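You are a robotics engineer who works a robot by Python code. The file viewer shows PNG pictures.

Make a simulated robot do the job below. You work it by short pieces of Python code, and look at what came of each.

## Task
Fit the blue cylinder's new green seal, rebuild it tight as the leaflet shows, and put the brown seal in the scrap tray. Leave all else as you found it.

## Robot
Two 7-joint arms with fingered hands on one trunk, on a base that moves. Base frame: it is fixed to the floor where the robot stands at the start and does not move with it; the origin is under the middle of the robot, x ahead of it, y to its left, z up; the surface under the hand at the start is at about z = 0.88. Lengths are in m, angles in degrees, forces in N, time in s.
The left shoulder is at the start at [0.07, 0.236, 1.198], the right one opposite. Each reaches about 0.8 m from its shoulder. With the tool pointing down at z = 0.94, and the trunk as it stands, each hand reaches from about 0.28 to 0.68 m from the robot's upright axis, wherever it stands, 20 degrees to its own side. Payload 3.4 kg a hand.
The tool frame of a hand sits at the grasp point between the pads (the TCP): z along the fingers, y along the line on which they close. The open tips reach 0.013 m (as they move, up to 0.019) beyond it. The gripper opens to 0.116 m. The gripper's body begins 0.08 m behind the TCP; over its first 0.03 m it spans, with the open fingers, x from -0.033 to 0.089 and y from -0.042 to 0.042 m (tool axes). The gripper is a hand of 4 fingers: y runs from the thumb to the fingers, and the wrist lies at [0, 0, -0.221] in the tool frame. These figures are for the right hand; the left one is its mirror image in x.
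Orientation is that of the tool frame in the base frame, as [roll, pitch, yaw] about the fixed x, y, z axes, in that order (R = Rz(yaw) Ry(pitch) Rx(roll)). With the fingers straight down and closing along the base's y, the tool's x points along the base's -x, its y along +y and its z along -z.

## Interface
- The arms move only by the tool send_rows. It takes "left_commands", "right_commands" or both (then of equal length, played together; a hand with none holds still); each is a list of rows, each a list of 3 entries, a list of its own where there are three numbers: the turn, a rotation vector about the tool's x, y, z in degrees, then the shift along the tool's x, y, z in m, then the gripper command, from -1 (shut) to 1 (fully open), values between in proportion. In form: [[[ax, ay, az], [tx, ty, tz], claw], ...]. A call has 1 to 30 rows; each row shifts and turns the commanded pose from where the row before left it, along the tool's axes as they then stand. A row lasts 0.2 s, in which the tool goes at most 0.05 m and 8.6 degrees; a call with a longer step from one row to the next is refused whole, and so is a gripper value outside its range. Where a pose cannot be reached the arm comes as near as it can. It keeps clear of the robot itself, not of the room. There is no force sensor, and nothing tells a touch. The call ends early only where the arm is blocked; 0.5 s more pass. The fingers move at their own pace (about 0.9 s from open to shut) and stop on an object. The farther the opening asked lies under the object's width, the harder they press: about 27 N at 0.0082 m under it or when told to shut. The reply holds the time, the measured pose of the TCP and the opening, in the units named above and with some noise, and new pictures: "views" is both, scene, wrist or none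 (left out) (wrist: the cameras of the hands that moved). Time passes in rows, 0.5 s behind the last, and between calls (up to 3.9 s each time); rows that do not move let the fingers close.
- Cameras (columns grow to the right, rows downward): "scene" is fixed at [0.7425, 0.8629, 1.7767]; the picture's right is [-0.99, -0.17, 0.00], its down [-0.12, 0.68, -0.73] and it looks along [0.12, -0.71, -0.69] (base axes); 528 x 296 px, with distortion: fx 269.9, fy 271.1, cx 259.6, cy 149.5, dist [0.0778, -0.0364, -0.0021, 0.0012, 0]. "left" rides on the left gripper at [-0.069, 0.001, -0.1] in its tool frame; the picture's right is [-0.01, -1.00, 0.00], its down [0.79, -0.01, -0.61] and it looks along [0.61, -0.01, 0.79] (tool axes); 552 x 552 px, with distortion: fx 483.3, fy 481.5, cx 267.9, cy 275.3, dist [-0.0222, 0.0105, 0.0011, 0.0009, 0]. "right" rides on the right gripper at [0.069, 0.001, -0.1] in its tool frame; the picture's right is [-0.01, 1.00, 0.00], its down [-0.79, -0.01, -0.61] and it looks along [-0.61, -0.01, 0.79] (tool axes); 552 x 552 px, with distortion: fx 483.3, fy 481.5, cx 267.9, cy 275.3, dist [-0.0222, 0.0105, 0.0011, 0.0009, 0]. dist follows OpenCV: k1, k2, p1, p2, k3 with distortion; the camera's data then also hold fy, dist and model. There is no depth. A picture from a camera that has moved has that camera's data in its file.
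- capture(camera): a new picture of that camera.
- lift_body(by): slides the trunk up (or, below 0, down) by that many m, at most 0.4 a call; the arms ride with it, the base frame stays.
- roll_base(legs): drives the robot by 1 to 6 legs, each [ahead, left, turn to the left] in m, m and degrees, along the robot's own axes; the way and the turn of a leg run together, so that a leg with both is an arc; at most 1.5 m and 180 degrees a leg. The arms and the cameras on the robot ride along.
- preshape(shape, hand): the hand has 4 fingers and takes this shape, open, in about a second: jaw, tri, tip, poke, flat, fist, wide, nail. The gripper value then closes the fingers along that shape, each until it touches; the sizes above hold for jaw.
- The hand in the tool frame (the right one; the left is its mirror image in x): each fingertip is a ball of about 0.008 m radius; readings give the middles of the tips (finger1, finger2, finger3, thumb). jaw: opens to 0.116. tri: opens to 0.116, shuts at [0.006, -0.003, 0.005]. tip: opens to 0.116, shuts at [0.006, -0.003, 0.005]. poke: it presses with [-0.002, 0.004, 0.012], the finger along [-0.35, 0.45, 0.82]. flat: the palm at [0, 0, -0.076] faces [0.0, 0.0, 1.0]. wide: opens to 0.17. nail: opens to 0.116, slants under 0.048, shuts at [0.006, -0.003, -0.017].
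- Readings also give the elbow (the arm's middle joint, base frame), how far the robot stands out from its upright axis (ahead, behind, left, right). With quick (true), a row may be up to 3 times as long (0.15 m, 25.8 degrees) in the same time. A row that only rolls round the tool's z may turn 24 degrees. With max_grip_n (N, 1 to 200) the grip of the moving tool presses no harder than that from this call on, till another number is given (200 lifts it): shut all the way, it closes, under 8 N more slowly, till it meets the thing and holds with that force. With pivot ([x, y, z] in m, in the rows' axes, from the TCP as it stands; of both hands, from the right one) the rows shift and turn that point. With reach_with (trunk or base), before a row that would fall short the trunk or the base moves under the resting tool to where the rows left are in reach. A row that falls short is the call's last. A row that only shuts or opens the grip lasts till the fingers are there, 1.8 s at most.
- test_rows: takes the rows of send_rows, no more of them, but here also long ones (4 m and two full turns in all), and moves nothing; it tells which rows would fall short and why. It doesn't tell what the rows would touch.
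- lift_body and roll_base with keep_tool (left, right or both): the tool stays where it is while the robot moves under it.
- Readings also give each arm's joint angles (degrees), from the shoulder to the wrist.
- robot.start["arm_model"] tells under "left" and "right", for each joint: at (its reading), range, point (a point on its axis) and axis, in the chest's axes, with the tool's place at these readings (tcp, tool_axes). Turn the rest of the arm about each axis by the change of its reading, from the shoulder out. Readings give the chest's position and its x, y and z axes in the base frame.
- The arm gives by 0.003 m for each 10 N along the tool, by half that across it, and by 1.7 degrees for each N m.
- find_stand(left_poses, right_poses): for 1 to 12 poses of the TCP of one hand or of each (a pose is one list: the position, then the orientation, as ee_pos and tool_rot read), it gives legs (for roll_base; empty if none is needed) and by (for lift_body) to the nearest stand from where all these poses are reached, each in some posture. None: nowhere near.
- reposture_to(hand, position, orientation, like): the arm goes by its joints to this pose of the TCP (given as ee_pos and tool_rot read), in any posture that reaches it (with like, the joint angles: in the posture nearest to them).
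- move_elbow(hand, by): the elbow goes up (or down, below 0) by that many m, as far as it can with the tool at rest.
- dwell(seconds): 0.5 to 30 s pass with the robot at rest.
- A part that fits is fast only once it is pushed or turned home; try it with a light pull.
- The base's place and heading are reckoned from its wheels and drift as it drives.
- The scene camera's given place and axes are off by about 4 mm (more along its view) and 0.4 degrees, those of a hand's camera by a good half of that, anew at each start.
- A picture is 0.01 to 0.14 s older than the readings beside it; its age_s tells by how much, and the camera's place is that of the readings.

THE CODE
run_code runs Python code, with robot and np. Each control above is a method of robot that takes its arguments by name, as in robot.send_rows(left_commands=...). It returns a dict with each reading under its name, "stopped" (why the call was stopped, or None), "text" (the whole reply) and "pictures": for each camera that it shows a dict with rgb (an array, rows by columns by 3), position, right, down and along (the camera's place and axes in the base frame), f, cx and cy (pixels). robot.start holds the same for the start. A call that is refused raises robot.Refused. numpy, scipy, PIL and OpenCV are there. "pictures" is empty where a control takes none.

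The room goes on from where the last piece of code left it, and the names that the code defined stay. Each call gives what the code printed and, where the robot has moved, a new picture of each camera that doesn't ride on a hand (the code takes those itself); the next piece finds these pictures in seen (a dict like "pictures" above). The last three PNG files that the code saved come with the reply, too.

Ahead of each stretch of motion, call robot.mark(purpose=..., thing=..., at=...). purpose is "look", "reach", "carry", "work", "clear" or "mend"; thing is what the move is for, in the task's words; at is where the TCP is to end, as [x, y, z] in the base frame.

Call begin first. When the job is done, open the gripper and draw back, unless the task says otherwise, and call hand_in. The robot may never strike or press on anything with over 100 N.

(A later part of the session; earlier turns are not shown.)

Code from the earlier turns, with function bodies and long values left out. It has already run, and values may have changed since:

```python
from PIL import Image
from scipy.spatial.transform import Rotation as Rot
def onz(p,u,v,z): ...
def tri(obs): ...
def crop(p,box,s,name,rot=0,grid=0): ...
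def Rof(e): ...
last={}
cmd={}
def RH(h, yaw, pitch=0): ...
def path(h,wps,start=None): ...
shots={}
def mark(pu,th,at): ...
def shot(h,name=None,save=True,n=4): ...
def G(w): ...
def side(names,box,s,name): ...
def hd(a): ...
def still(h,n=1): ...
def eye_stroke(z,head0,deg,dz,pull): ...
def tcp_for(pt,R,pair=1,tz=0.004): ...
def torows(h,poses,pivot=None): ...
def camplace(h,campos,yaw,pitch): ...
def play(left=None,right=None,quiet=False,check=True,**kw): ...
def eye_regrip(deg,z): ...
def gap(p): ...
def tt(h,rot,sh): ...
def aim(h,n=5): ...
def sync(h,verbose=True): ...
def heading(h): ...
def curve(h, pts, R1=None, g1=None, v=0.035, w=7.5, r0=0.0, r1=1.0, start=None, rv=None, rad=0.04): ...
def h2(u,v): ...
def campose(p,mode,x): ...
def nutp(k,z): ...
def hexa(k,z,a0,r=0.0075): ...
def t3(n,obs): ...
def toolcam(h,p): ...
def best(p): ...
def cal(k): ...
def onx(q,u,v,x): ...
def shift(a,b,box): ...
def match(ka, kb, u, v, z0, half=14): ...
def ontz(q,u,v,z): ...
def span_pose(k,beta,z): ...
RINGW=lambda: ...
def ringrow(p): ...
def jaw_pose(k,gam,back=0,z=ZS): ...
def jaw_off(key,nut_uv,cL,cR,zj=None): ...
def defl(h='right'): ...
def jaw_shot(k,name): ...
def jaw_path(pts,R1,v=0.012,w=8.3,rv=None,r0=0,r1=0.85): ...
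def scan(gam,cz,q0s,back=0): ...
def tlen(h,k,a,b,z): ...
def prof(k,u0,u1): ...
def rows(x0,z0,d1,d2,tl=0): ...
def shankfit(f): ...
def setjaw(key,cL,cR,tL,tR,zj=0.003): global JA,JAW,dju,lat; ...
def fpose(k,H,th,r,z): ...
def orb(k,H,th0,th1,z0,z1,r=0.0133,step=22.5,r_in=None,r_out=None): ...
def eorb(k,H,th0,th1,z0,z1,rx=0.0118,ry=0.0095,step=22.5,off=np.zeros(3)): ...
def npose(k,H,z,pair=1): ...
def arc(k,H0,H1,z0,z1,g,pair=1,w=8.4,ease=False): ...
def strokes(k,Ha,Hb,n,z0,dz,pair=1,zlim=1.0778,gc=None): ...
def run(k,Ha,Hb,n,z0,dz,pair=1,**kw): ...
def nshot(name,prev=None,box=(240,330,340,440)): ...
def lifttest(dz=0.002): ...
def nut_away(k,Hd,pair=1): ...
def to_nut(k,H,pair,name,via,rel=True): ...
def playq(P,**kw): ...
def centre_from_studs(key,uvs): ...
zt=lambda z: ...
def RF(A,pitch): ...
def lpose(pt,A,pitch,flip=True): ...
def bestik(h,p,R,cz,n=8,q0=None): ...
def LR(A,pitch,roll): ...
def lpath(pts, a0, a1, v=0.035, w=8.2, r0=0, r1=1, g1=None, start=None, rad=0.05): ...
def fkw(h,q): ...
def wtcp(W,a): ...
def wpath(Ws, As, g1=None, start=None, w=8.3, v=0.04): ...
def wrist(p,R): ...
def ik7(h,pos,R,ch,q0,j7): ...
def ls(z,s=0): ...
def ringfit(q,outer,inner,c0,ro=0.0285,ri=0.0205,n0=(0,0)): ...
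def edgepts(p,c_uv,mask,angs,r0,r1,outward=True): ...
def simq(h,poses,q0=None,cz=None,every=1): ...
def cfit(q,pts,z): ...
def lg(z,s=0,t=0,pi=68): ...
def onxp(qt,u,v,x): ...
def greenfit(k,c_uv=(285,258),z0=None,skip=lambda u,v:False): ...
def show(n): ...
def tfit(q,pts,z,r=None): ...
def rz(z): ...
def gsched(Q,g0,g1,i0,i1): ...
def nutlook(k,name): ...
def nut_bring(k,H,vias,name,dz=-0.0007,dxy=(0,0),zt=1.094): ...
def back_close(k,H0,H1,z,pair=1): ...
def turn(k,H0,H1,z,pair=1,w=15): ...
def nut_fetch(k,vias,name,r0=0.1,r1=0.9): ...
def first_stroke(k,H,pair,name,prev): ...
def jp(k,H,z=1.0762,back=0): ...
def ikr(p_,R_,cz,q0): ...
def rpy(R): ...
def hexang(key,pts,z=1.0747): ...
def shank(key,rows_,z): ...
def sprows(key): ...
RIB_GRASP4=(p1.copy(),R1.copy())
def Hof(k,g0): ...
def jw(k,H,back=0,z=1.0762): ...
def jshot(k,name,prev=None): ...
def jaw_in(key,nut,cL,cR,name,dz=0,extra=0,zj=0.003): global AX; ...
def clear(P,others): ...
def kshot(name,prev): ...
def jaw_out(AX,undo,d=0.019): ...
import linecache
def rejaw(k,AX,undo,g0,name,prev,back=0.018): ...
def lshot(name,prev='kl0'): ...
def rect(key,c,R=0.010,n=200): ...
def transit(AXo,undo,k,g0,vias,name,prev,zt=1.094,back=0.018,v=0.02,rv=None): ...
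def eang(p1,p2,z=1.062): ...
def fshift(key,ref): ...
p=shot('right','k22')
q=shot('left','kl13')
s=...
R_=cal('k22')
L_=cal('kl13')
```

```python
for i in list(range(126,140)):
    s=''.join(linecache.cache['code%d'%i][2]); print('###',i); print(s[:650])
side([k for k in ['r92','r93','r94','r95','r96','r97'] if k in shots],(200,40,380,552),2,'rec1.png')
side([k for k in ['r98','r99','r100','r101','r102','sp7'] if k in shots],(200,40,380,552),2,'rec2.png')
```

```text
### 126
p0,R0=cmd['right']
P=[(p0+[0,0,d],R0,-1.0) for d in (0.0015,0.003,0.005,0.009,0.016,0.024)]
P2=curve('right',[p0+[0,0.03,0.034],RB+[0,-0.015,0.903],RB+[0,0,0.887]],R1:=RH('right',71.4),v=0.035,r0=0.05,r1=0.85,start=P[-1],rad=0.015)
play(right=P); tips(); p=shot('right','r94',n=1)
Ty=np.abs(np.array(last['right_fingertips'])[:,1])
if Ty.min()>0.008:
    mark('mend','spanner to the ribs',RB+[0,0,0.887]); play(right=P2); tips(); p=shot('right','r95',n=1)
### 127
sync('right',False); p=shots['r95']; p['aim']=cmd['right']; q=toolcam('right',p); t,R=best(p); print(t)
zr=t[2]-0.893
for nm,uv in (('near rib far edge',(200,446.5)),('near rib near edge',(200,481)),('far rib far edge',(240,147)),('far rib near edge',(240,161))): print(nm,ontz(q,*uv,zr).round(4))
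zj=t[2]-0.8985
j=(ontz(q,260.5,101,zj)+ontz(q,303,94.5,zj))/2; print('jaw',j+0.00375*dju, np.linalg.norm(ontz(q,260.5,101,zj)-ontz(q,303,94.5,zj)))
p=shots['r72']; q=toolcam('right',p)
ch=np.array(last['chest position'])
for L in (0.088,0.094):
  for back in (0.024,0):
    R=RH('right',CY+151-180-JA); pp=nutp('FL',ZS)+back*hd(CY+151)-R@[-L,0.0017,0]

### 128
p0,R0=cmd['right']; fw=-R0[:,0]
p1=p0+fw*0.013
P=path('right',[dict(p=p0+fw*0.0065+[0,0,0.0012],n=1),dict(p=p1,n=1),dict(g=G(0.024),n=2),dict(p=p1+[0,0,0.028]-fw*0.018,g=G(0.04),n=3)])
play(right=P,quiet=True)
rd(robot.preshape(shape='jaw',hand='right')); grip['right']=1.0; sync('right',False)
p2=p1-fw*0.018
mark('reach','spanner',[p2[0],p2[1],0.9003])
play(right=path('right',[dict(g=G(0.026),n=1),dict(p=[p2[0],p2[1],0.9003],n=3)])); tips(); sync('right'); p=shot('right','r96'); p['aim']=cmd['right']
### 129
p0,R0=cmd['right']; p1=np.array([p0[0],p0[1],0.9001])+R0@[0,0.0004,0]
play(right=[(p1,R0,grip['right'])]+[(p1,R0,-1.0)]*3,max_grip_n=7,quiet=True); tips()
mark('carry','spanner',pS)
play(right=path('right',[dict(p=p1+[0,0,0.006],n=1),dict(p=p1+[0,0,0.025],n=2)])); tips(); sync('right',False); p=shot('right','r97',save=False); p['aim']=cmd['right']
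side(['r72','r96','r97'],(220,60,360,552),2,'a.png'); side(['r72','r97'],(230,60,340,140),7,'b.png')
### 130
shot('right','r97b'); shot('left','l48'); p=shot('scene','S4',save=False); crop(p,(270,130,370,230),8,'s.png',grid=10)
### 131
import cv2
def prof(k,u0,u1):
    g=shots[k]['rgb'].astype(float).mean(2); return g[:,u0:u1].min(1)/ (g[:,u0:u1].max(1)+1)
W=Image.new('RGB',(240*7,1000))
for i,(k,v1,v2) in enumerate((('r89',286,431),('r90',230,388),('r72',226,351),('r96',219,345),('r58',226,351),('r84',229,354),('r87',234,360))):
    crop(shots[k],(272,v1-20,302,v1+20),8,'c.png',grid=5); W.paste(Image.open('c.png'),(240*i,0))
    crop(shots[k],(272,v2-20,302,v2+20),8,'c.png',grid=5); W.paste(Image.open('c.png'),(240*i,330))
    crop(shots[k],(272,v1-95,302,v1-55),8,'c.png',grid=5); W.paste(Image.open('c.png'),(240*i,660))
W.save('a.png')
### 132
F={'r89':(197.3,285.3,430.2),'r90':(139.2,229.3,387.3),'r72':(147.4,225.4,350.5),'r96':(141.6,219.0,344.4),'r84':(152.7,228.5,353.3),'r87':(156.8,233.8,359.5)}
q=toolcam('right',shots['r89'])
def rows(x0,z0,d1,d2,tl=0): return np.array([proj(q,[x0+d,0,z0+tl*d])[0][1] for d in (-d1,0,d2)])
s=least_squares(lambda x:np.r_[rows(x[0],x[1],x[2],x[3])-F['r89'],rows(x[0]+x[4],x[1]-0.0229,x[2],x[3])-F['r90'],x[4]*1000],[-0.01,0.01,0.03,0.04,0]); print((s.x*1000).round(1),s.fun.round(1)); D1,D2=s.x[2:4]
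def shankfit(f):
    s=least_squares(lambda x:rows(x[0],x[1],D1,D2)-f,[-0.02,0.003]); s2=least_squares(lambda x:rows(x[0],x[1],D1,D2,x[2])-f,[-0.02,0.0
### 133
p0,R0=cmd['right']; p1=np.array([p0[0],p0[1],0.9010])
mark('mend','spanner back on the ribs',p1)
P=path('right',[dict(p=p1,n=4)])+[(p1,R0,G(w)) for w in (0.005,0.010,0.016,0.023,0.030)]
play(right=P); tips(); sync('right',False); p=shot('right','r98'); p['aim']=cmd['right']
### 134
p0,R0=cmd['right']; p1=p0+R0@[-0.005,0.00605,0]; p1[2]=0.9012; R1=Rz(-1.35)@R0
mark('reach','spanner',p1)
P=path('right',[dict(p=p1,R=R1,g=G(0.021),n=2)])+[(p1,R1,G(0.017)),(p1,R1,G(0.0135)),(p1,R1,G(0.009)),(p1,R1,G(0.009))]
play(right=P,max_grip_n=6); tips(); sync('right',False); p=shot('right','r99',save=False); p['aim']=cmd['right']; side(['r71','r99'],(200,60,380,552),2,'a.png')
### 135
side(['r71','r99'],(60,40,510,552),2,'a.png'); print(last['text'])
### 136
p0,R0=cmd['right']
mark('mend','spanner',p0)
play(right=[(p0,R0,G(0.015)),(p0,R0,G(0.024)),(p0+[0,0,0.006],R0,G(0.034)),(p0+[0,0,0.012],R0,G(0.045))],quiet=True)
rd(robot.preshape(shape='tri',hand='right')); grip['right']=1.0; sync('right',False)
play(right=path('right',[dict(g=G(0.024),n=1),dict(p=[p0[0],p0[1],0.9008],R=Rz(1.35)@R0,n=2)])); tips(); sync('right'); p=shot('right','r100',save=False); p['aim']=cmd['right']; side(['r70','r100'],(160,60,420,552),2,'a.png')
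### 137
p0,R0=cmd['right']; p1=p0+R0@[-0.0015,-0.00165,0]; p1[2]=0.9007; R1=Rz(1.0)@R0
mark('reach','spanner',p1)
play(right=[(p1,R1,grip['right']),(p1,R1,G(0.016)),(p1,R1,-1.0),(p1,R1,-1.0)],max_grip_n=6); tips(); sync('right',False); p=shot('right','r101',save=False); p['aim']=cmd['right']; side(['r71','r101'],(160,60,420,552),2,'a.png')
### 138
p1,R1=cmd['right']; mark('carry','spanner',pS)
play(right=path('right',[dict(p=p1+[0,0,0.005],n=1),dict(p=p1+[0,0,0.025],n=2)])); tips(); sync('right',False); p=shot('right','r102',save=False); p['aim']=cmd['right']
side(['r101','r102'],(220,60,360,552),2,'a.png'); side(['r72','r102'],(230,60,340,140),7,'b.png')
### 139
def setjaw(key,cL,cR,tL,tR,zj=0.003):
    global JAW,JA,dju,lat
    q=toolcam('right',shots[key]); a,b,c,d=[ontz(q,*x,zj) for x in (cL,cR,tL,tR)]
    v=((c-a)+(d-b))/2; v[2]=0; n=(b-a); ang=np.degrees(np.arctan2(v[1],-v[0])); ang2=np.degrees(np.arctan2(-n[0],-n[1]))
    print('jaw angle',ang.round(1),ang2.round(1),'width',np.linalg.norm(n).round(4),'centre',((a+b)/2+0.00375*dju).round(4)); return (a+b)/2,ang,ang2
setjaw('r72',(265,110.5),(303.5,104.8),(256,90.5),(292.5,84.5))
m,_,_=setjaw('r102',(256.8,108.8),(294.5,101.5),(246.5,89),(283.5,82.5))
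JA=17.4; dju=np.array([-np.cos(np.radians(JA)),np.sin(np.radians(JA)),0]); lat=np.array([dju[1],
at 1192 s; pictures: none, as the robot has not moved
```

View /workdir/runs/start0/rec1.png

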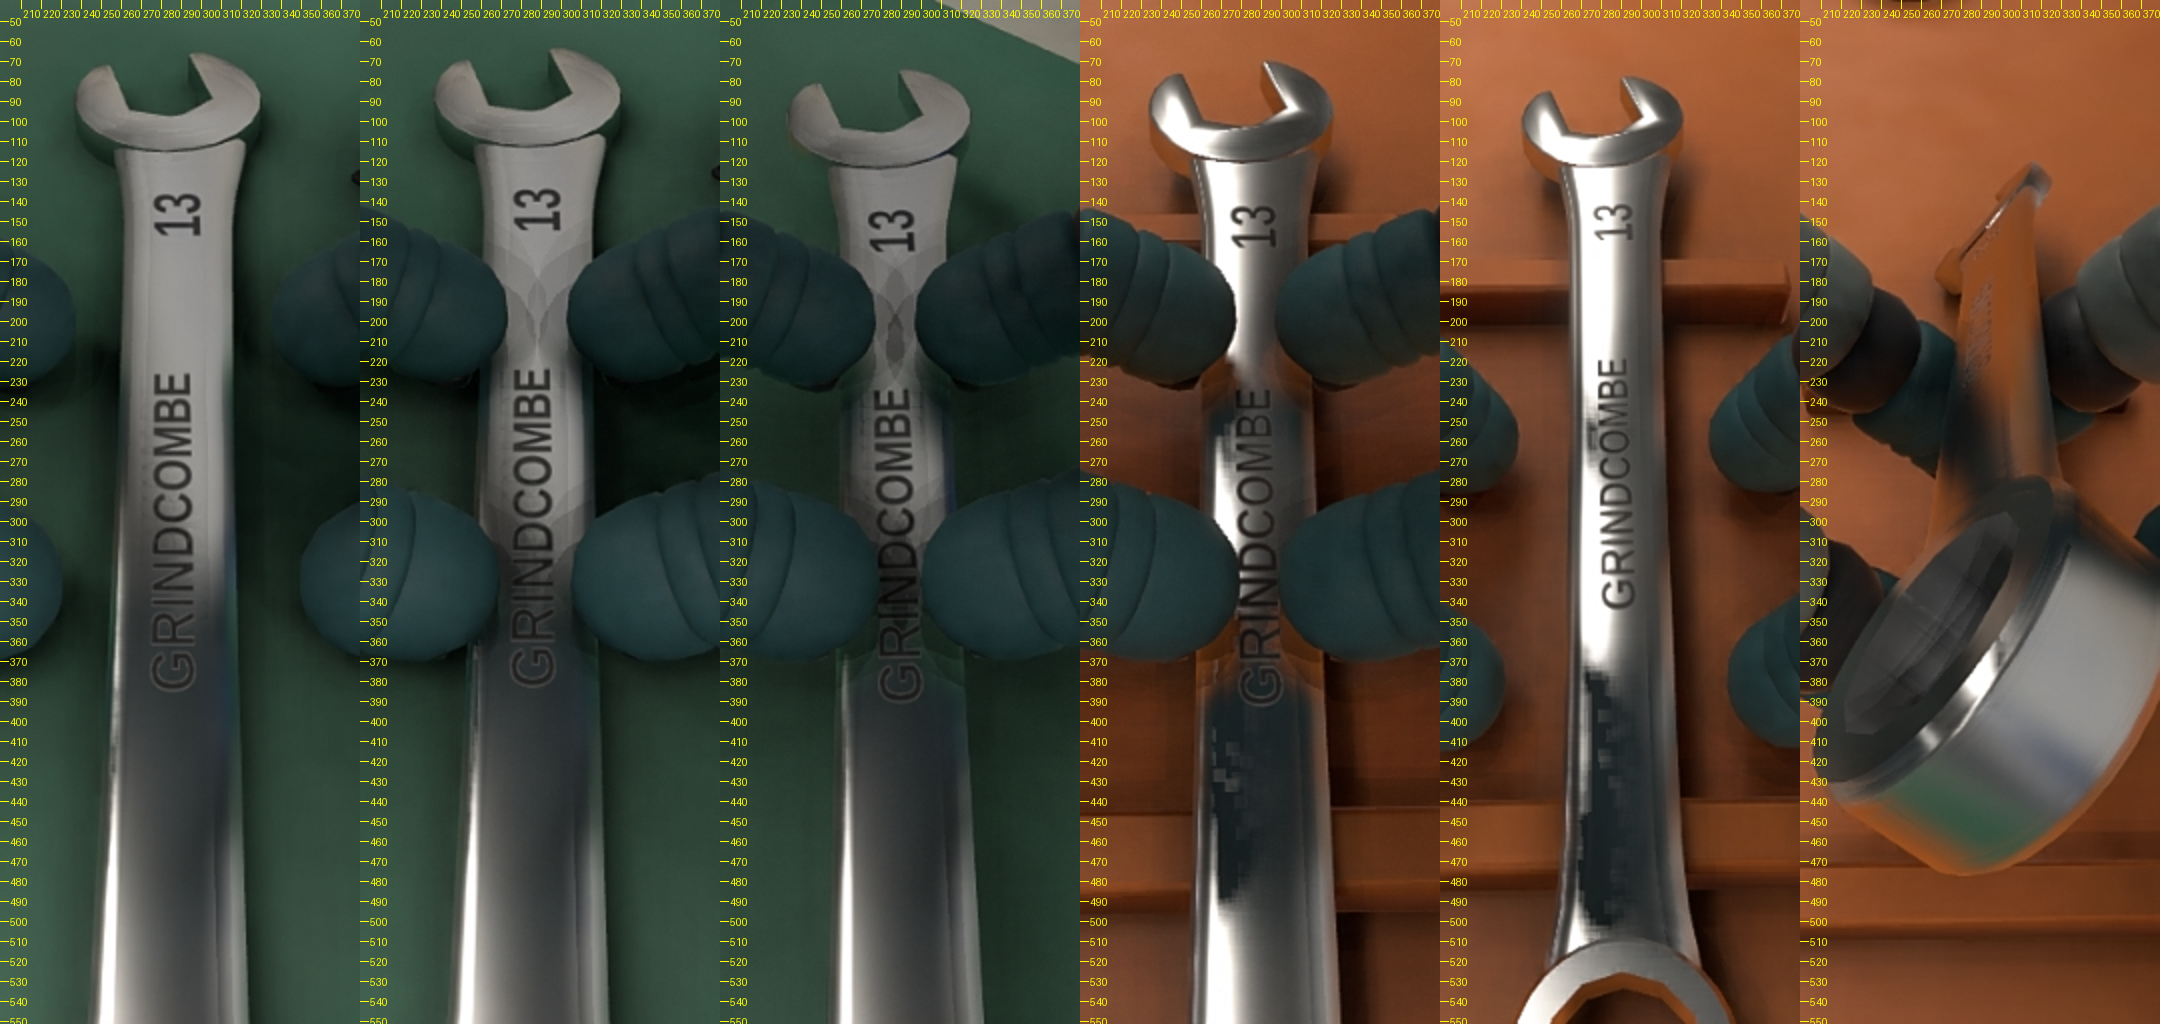

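View /workdir/runs/start0/rec2.png

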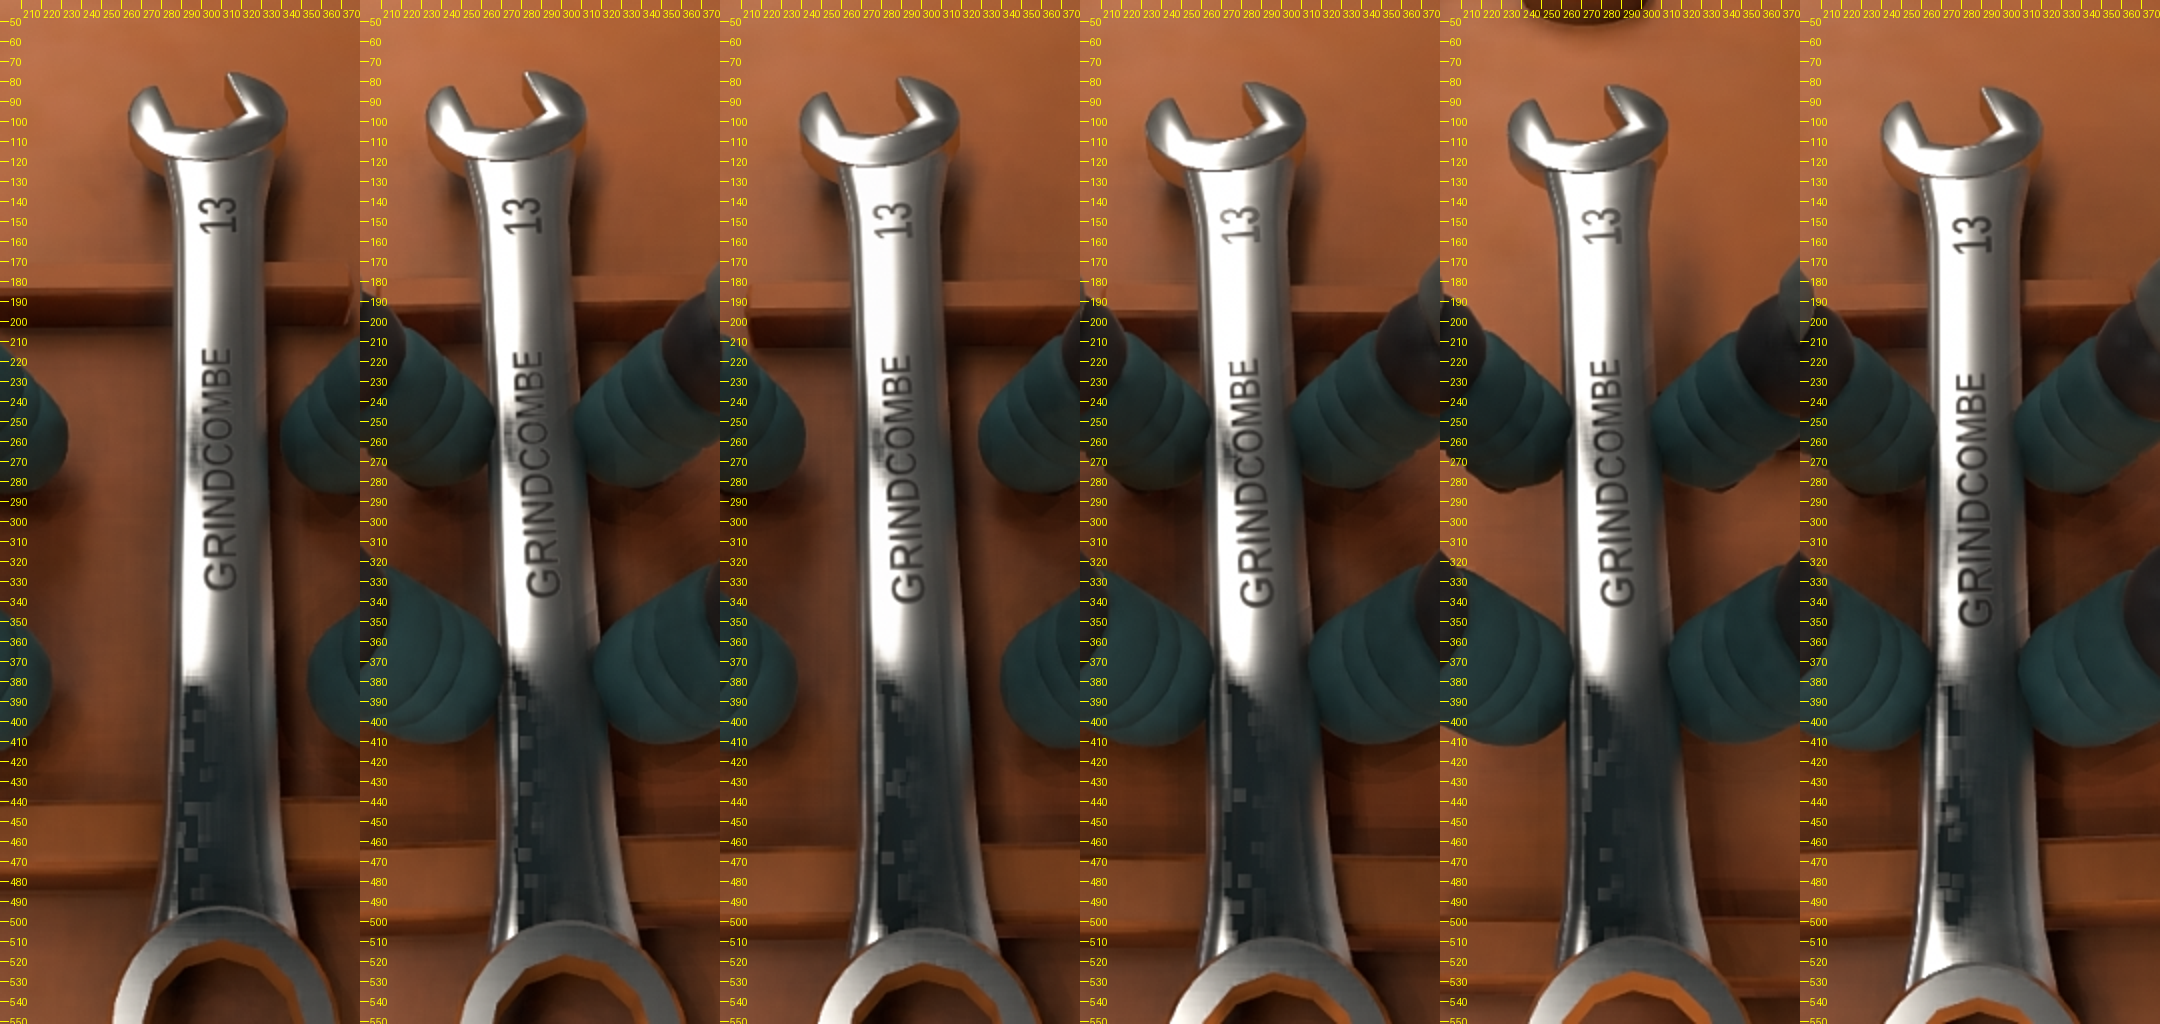

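```python
side(['l32','l33','l34','l35','l36'],(190,30,380,552),2,'rec3.png')
for k in ['r92','r93','r94','r95','l32','l33','l34','l35']:
    T=np.array(shots[k]['tips'])*1000; print(k,shots[k]['tcp'].round(4),'y',T[:,1].round(1),'z',T[:,2].round(1))
p=shots['r94']; Image.fromarray((255*(p['rgb']/255.)**0.6).astype(np.uint8)).resize((1104,1104),Image.BICUBIC).save('rec4.png')
# cylinder now
a=hexang('k22',[(263.5,111.5),(279,103.5),(297.5,105.5),(304,117),(290,126),(270,124)]); print('NL',a)
crop(shots['k22'],(190,25,330,160),8,'k22n.png',grid=10)
```

```text
r92 [ 0.6173 -0.1041  0.8706] y [ 18.8  19.7 -19.7 -19.8] z [-18.  -17.8 -17.9 -17.5]
r93 [ 0.6163 -0.1026  0.8705] y [ 12.   11.7 -12.4 -10.7] z [-19.4 -18.5 -18.8 -17.8]
r94 [ 0.6167 -0.1035  0.8926] y [ 10.6   9.9 -10.2  -9.5] z [-19.1 -17.  -18.4 -18.4]
r95 [0.6709 0.1658 0.8883] y [  9.9  10.4 -10.2 -10.3] z [-17.5 -18.8 -18.4 -18. ]
l32 [0.8923 0.4285 0.8782] y [ 12.   11.9 -11.9 -14.2] z [-17.5 -16.6 -16.9 -17.1]
l33 [0.8932 0.4294 0.9101] y [  9.2  10.  -10.9  -9.8] z [-19.  -18.4 -18.7 -17.4]
l34 [0.6689 0.1621 0.9154] y [10.2  6.8 -6.9 -9.8] z [-17.8 -19.6 -20.  -17.4]
l35 [0.6705 0.1689 0.8928] y [10.2  6.8 -6.9 -9.8] z [-17.8 -19.6 -20.  -19.3]
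NL (np.float64(18.0), array([ 0.6958, -0.154 ]), np.float64(7.2), np.float64(0.33))
at 1192 s; pictures: rec3.png, rec4.png, k22n.png
```

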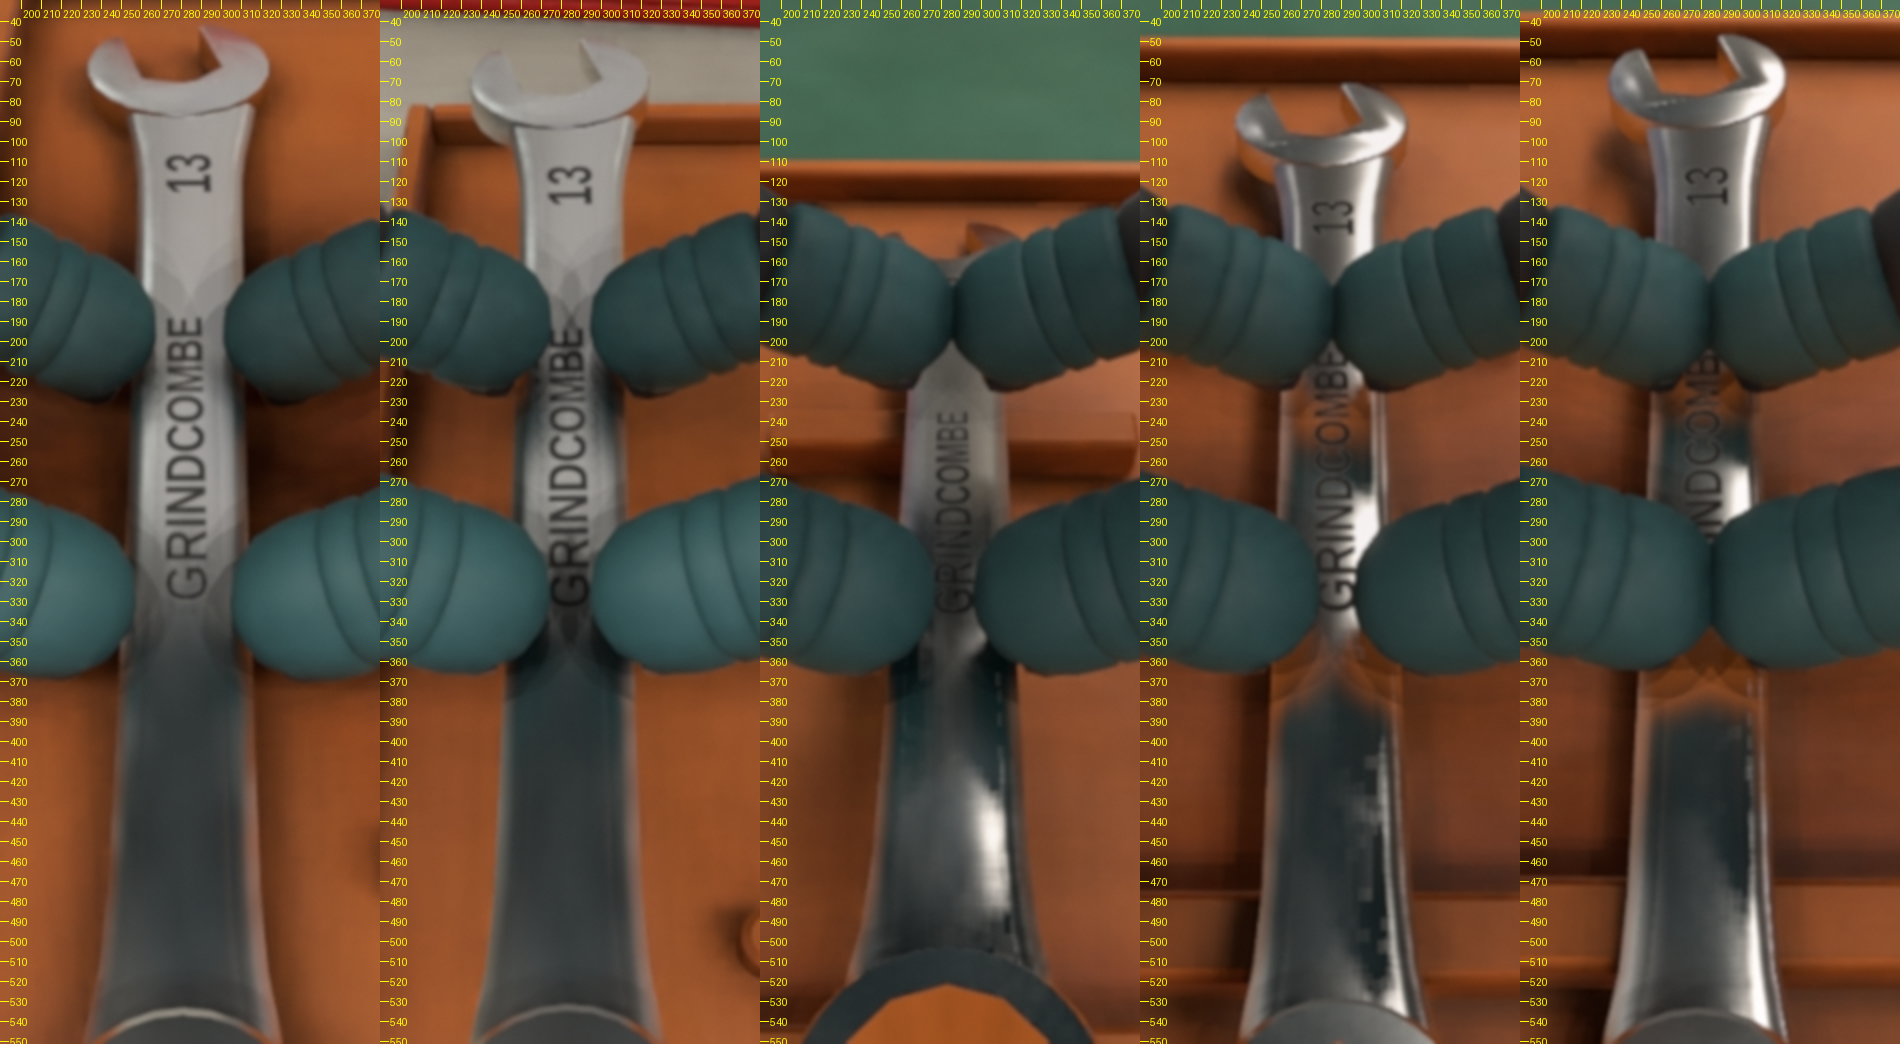

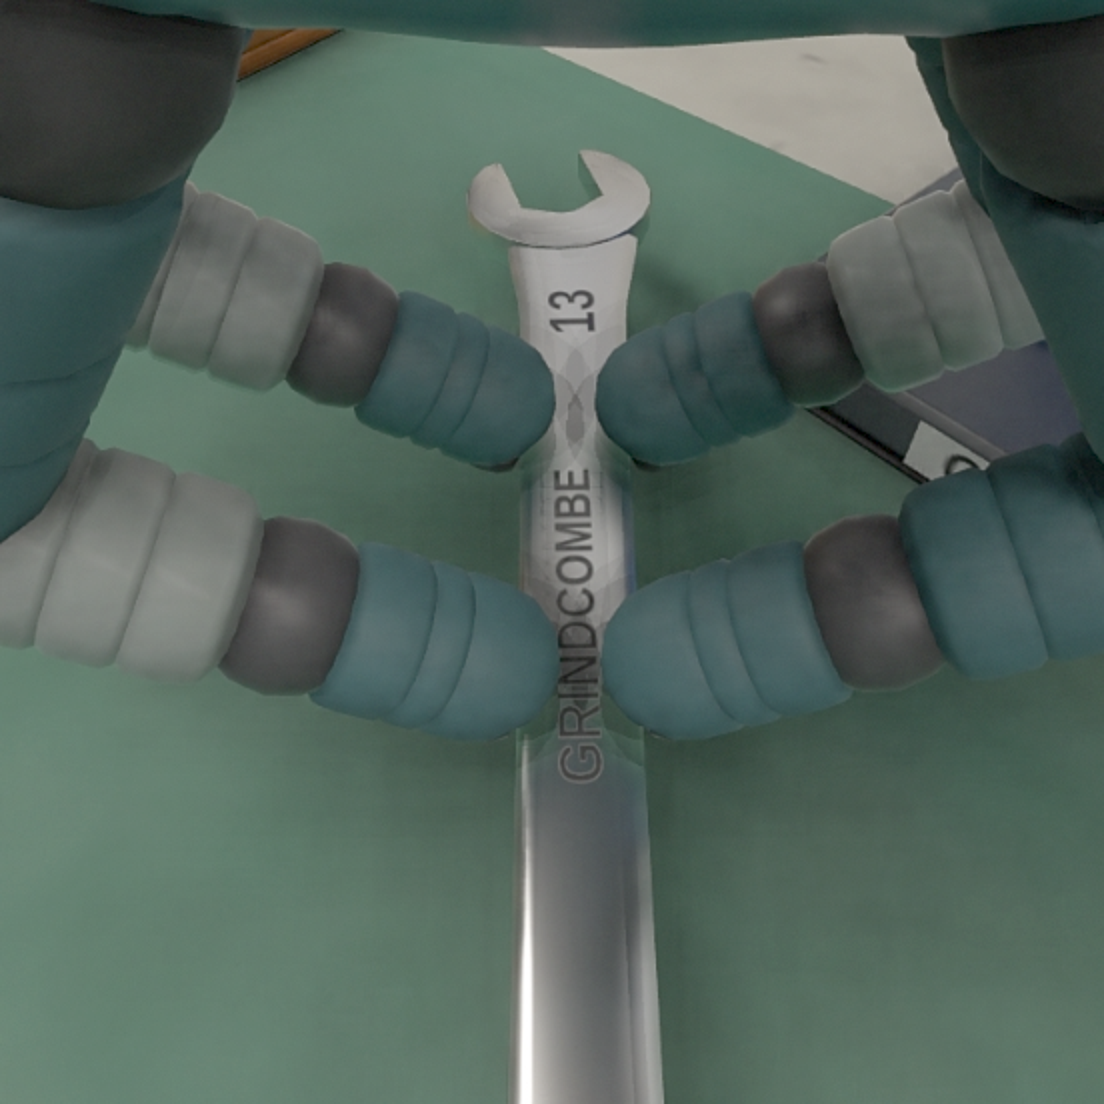

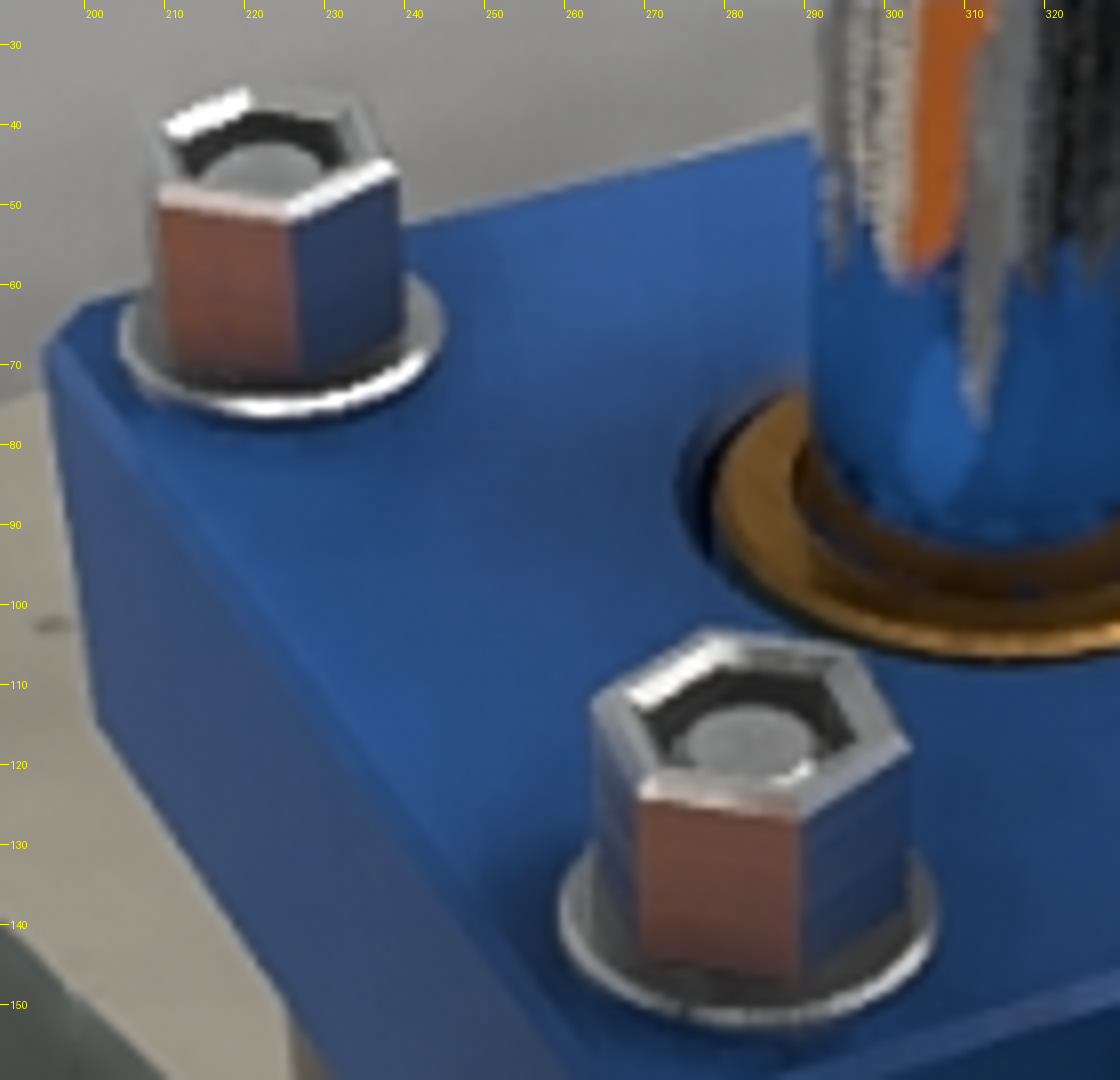

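```python
b=hexang('k22',[(208.3,40.5),(220.5,35),(234.5,37.5),(238.8,45.5),(225.8,51.3),(209.3,49.3)]); print('FL',b)
R_=cal('k22'); L_=cal('kl13')
print('plate NL corner',onz(R_,242,437,0.880).round(4),onz(L_,337,378,0.880).round(4),'FL corner',onz(L_,204,366,0.880).round(4),'NR corner',onz(L_,349,314,0.8885).round(4))
print('tray edge',onz(L_,141,461,0.891).round(3),onz(L_,550,453,0.891).round(3),onz(R_,2,505,0.891).round(3))
print('port',tri([(R_,365,160),(L_,338,183)]))
print(RIB_GRASP4[0],heading('right'),last['chest position'])
rg=np.array([0.6466,-0.0773,0]); Hs=-108
R1=RH('right',Hs); pg=rg-0.019*hd(Hs)+[0,0,0.8925]
print(ikr(pg,R1,1.157,last['right_joint angles']))
print(ikr(np.array([0.61,-0.06,0.8695]),RH('right',-100),1.157,last['right_joint angles']))
print(ikr(RIB_GRASP4[0],RH('right',-109),1.157,last['right_joint angles']),ikr(RIB_GRASP4[0]-[0,0,0.015],RH('right',-109),1.157,last['right_joint angles']))
```

```text
FL (np.float64(14.3), array([ 0.7432, -0.1842]), np.float64(6.9), np.float64(0.37))
plate NL corner [ 0.6921 -0.0984  0.88  ] [ 0.6908 -0.1025  0.88  ] FL corner [ 0.8002 -0.1696  0.88  ] NR corner [ 0.6065 -0.2375  0.8885]
tray edge [ 0.871 -0.021  0.891] [0.619 0.064 0.891] [0.781 0.003 0.891]
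port (array([ 0.66617714, -0.16661307,  1.05449597]), [array([2.4, 7.1]), array([-2.1, -2.1])])
[0.67181043 0.16374814 0.901475  ] -59.00000000000001 [0.2303, 0.1462, 1.1582]
([106, 17, -117, 91, 106, -69, 64], np.float64(0.0), np.float64(0.0))
([102, 24, -115, 102, 97, -68, 63], np.float64(0.0), np.float64(0.0))
([96, -21, -105, 58, 104, -79, 75], np.float64(0.0), np.float64(0.0)) ([93, -21, -104, 58, 101, -79, 75], np.float64(0.0), np.float64(0.0))
at 1192 s; pictures: none, as the robot has not moved
```

```python
sync('right',False)
rg=np.array([0.6482,-0.078,0]); Hs=-108; R1=RH('right',Hs); pg=rg-0.019*hd(Hs)
mark('mend','fallen spanner',pg+[0,0,0.8935])
P=curve('right',[pg+[-0.003,0.0,1.02],pg+[0,0,0.915]],R1,G(0.035),v=0.035,w=8.3,r1=0.8)
play(right=P); sync('right',False); p=shot('right','k23'); p['aim']=cmd['right']
```

```text
right pos [ 0.6536 -0.0606  0.9134] err mm [-0.5 -0.7 -1.6] deg [-0.2 -0.   0.1] w 0.0336 q [113.8, 15.1, -122.8, 91.4, 114.3, -65.4, 61.3] t 1200.6
at 1201 s; pictures: scene, k23.png
```

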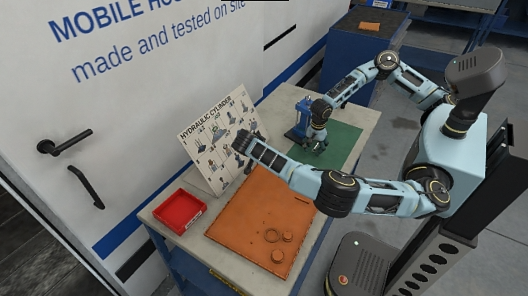

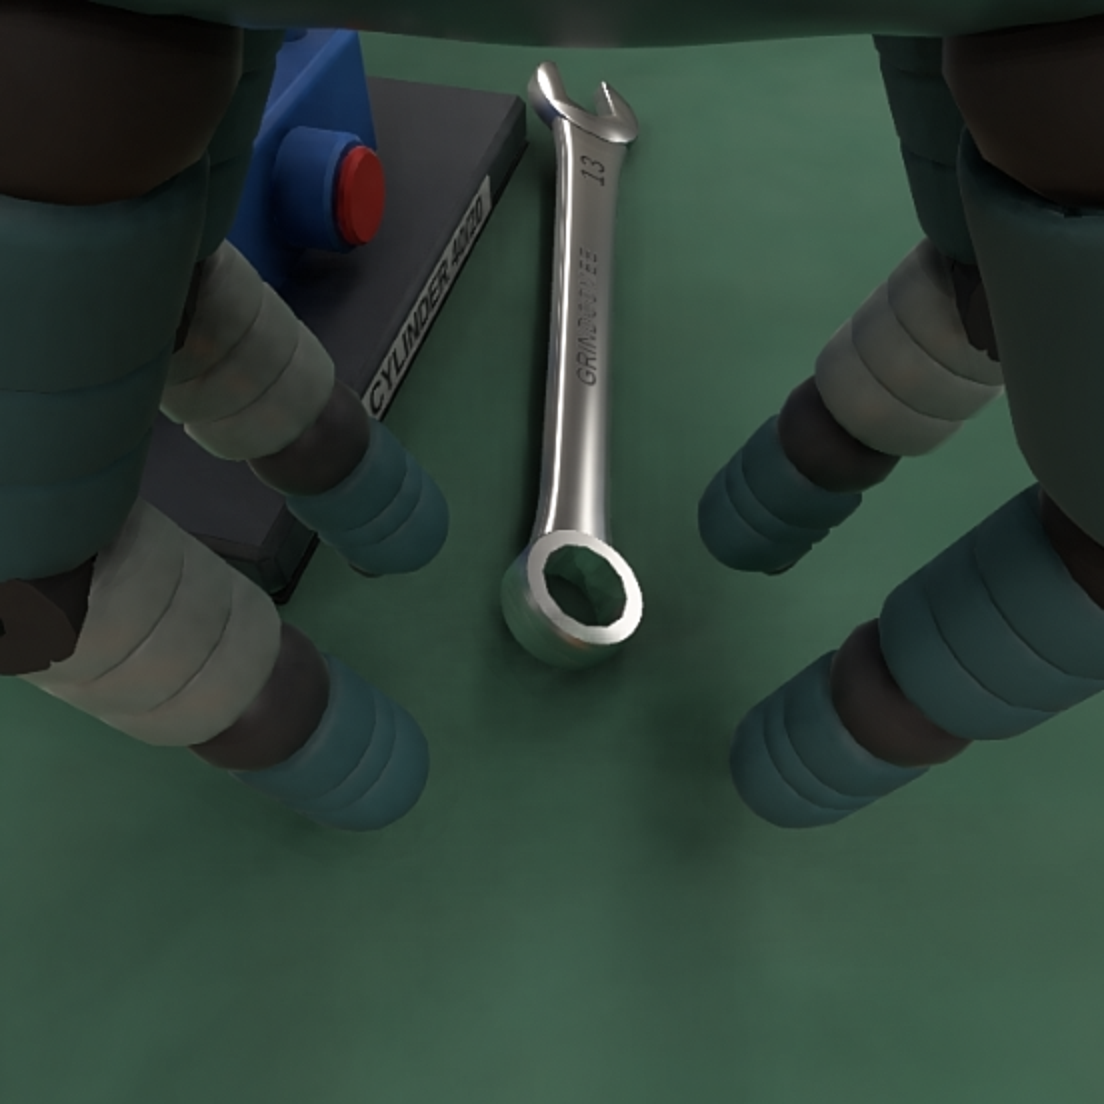

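```python
q=toolcam('right',shots['k23']); x=ontz(q,286.5,299.5,0.9142-0.8875); print(x.round(4))
p0,R0=cmd['right']; p1=p0+R0@np.array([x[0]+0.019,x[1]+0.0005,0]); p1[2]=0.8945
P=path('right',[dict(p=p1,g=G(0.031),n=3)])+[(p1,R0,-1.0)]
play(right=P,max_grip_n=4); defl(); p=shot('right','k24',n=2)
```

```text
[-0.0195  0.0001  0.0267]
right pos [ 0.6551 -0.0623  0.8952] err mm [ 0.3 -2.3  0.7] deg [-0.1 -0.1  0.1] w 0.0022 q [111.6, 14.6, -123.7, 90.8, 112.6, -63.6, 61.7] t 1202.8
  tool-frame err mm [-2.1  1.  -0.7] deg [-0.1 -0.1 -0.1] tips y [9.0, 17.7, -18.4, -5.0] z [4.9, 4.8, 4.9, 5.0]
at 1203 s; pictures: scene, k24.png
```

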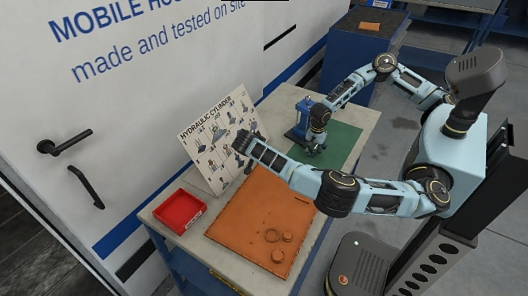

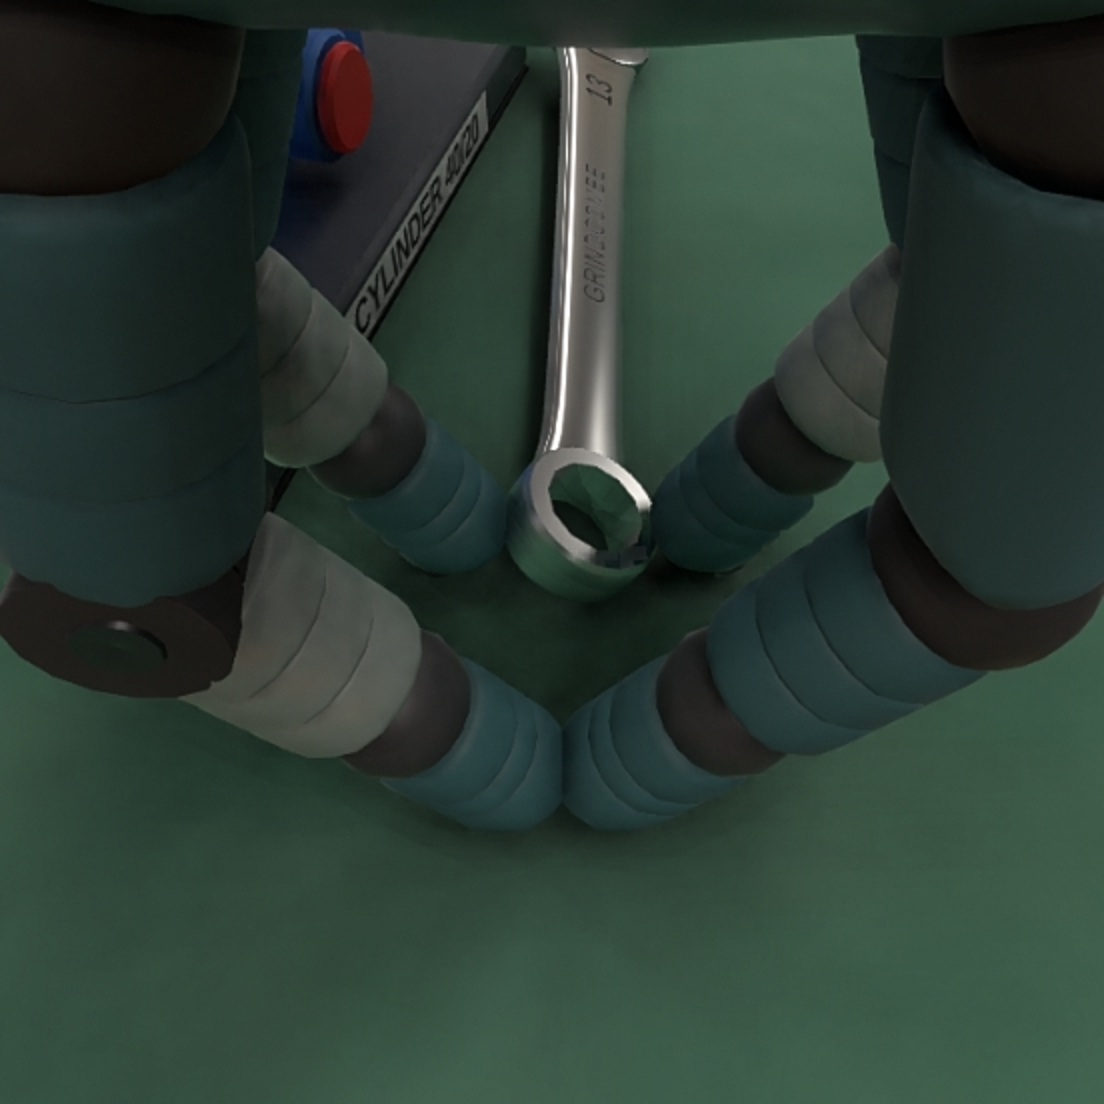

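```python
p0,R0=cmd['right']; R1=RH('right',-100); p1=np.array([0.606,-0.018,0.8960])-0.019*hd(-100)
mark('mend','fallen spanner, away from the cylinder',p1)
P=curve('right',[p0+0.02*hd(85)+[0,0,0.002],p1],R1,v=0.016,rad=0.02)
P+=[(p1-[0,0,0.002],R1,G(0.015)),(p1-[0,0,0.002],R1,G(0.028)),(p1+[0,0,0.004],R1,G(0.038)),(p1+[0,0,0.022]+0.012*hd(-100),R1,G(0.045)),(p1+[0,0,0.035]+0.035*hd(-100),R1,G(0.05))]
play(right=P,max_grip_n=4); sync('right',False); p=shot('right','k25'); p['aim']=cmd['right']
```

```text
right pos [ 0.6036 -0.0336  0.9321] err mm [0.4 0.2 1.1] deg [-0.1  0.  -0.2] w 0.0488 q [119.2, 17.9, -121.3, 104.9, 113.7, -64.3, 63.1] t 1206.6
at 1207 s; pictures: scene, k25.png
```

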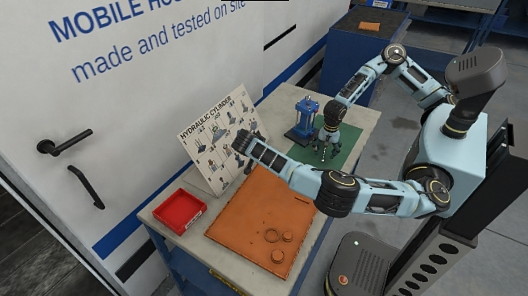

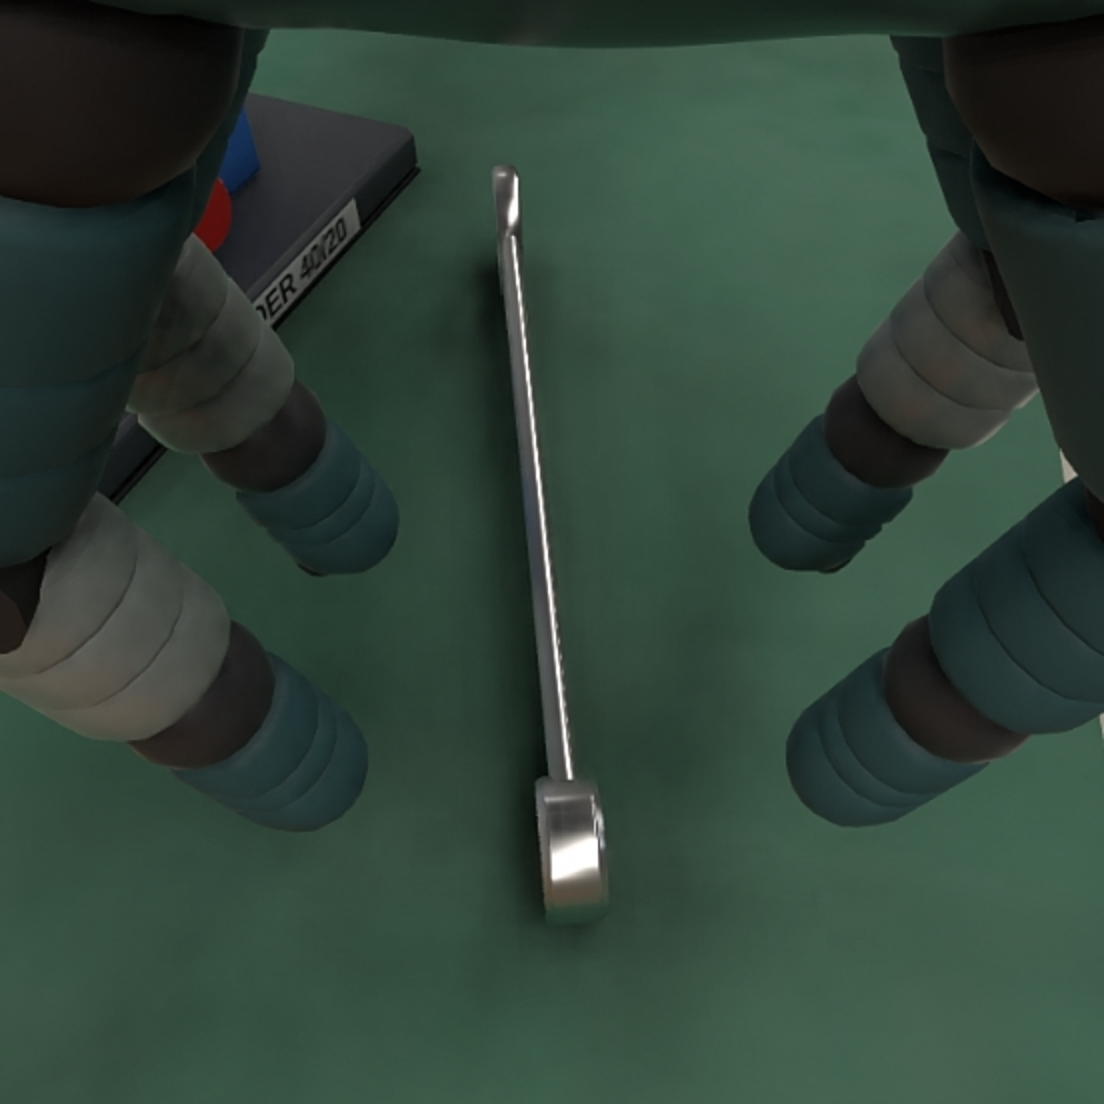

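```python
q=cal('k25'); a=onz(q,286.5,424,0.889); b=onz(q,257,122,0.899); m=onz(q,269.5,255,0.897); n_=onz(q,280.5,385,0.8955)
hs=np.degrees(np.arctan2(*(b-n_)[[1,0]])); print(a.round(4),n_.round(4),m.round(4),b.round(4),hs)
pg=(a+0.066*hd(hs))*[1,1,0]; pg=pg+hd(hs+90)*((m-pg)@hd(hs+90)); print(pg)
HR=np.degrees(np.arctan2(-RIB_GRASP4[1][1,0],-RIB_GRASP4[1][0,0])); print(HR)
def Rx(a): return Rot.from_euler('x',a,degrees=True).as_matrix()
Rt=RH('right',HR)@Rx(30); print('tool z',Rt[:,2].round(2),'y',Rt[:,1].round(2))
print(ikr(RIB_GRASP4[0],Rt,1.157,[96,-21,-105,58,104,-79,-100]))
crop(shots['k25'],(225,70,345,470),3,'k25c.png',grid=10)
```

```text
[ 0.606  -0.0196  0.889 ] [ 0.606  -0.0294  0.8955] [ 0.601  -0.0787  0.897 ] [ 0.5937 -0.1547  0.899 ] -95.60869697926132
[ 0.60033479 -0.08538113  0.        ]
69.76193540788762
tool z [ 0.47 -0.17 -0.87] y [-0.81  0.3  -0.5 ]
([103, -21, -110, 83, 75, -74, -72], np.float64(0.0), np.float64(0.0))
at 1207 s; pictures: k25c.png
```

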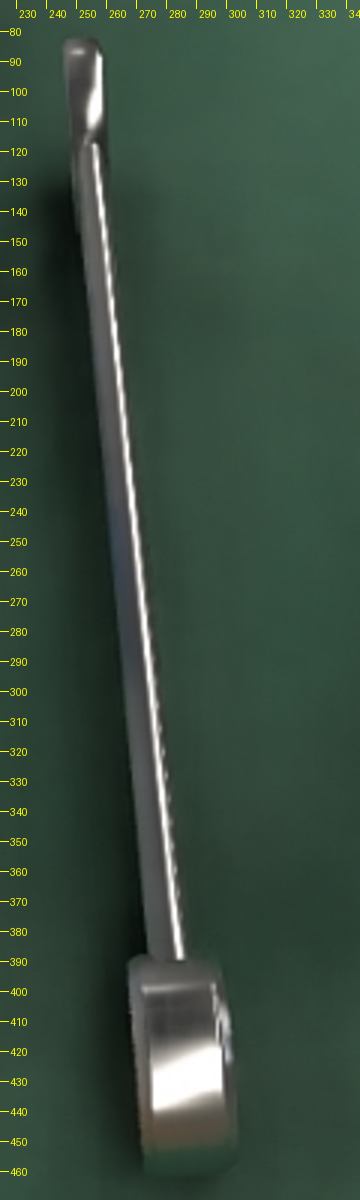

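```python
R1=RH('right',hs); p1=pg+[0,0,0.8948]
mark('mend','fallen spanner',p1)
P=curve('right',[p1+[0,0,0.022],p1],R1,G(0.018),v=0.02,rad=0.02)+[(p1,R1,-1.0)]
play(right=P,max_grip_n=10); defl(); sync('right',False); p=shot('right','k26'); p['aim']=cmd['right']
```

```text
right pos [ 0.5995 -0.0856  0.8954] err mm [-0.8 -0.2  0.6] deg [0.  0.1 0. ] w 0.0025 q [116.2, 24.7, -126.4, 106.8, 108.1, -61.0, 54.4] t 1209.6
  tool-frame err mm [-0.3 -0.8 -0.6] deg [ 0.1 -0.  -0. ] tips y [6.9, 6.6, -8.6, -8.4] z [4.0, 4.1, 4.3, 4.0]
at 1210 s; pictures: scene, k26.png
```

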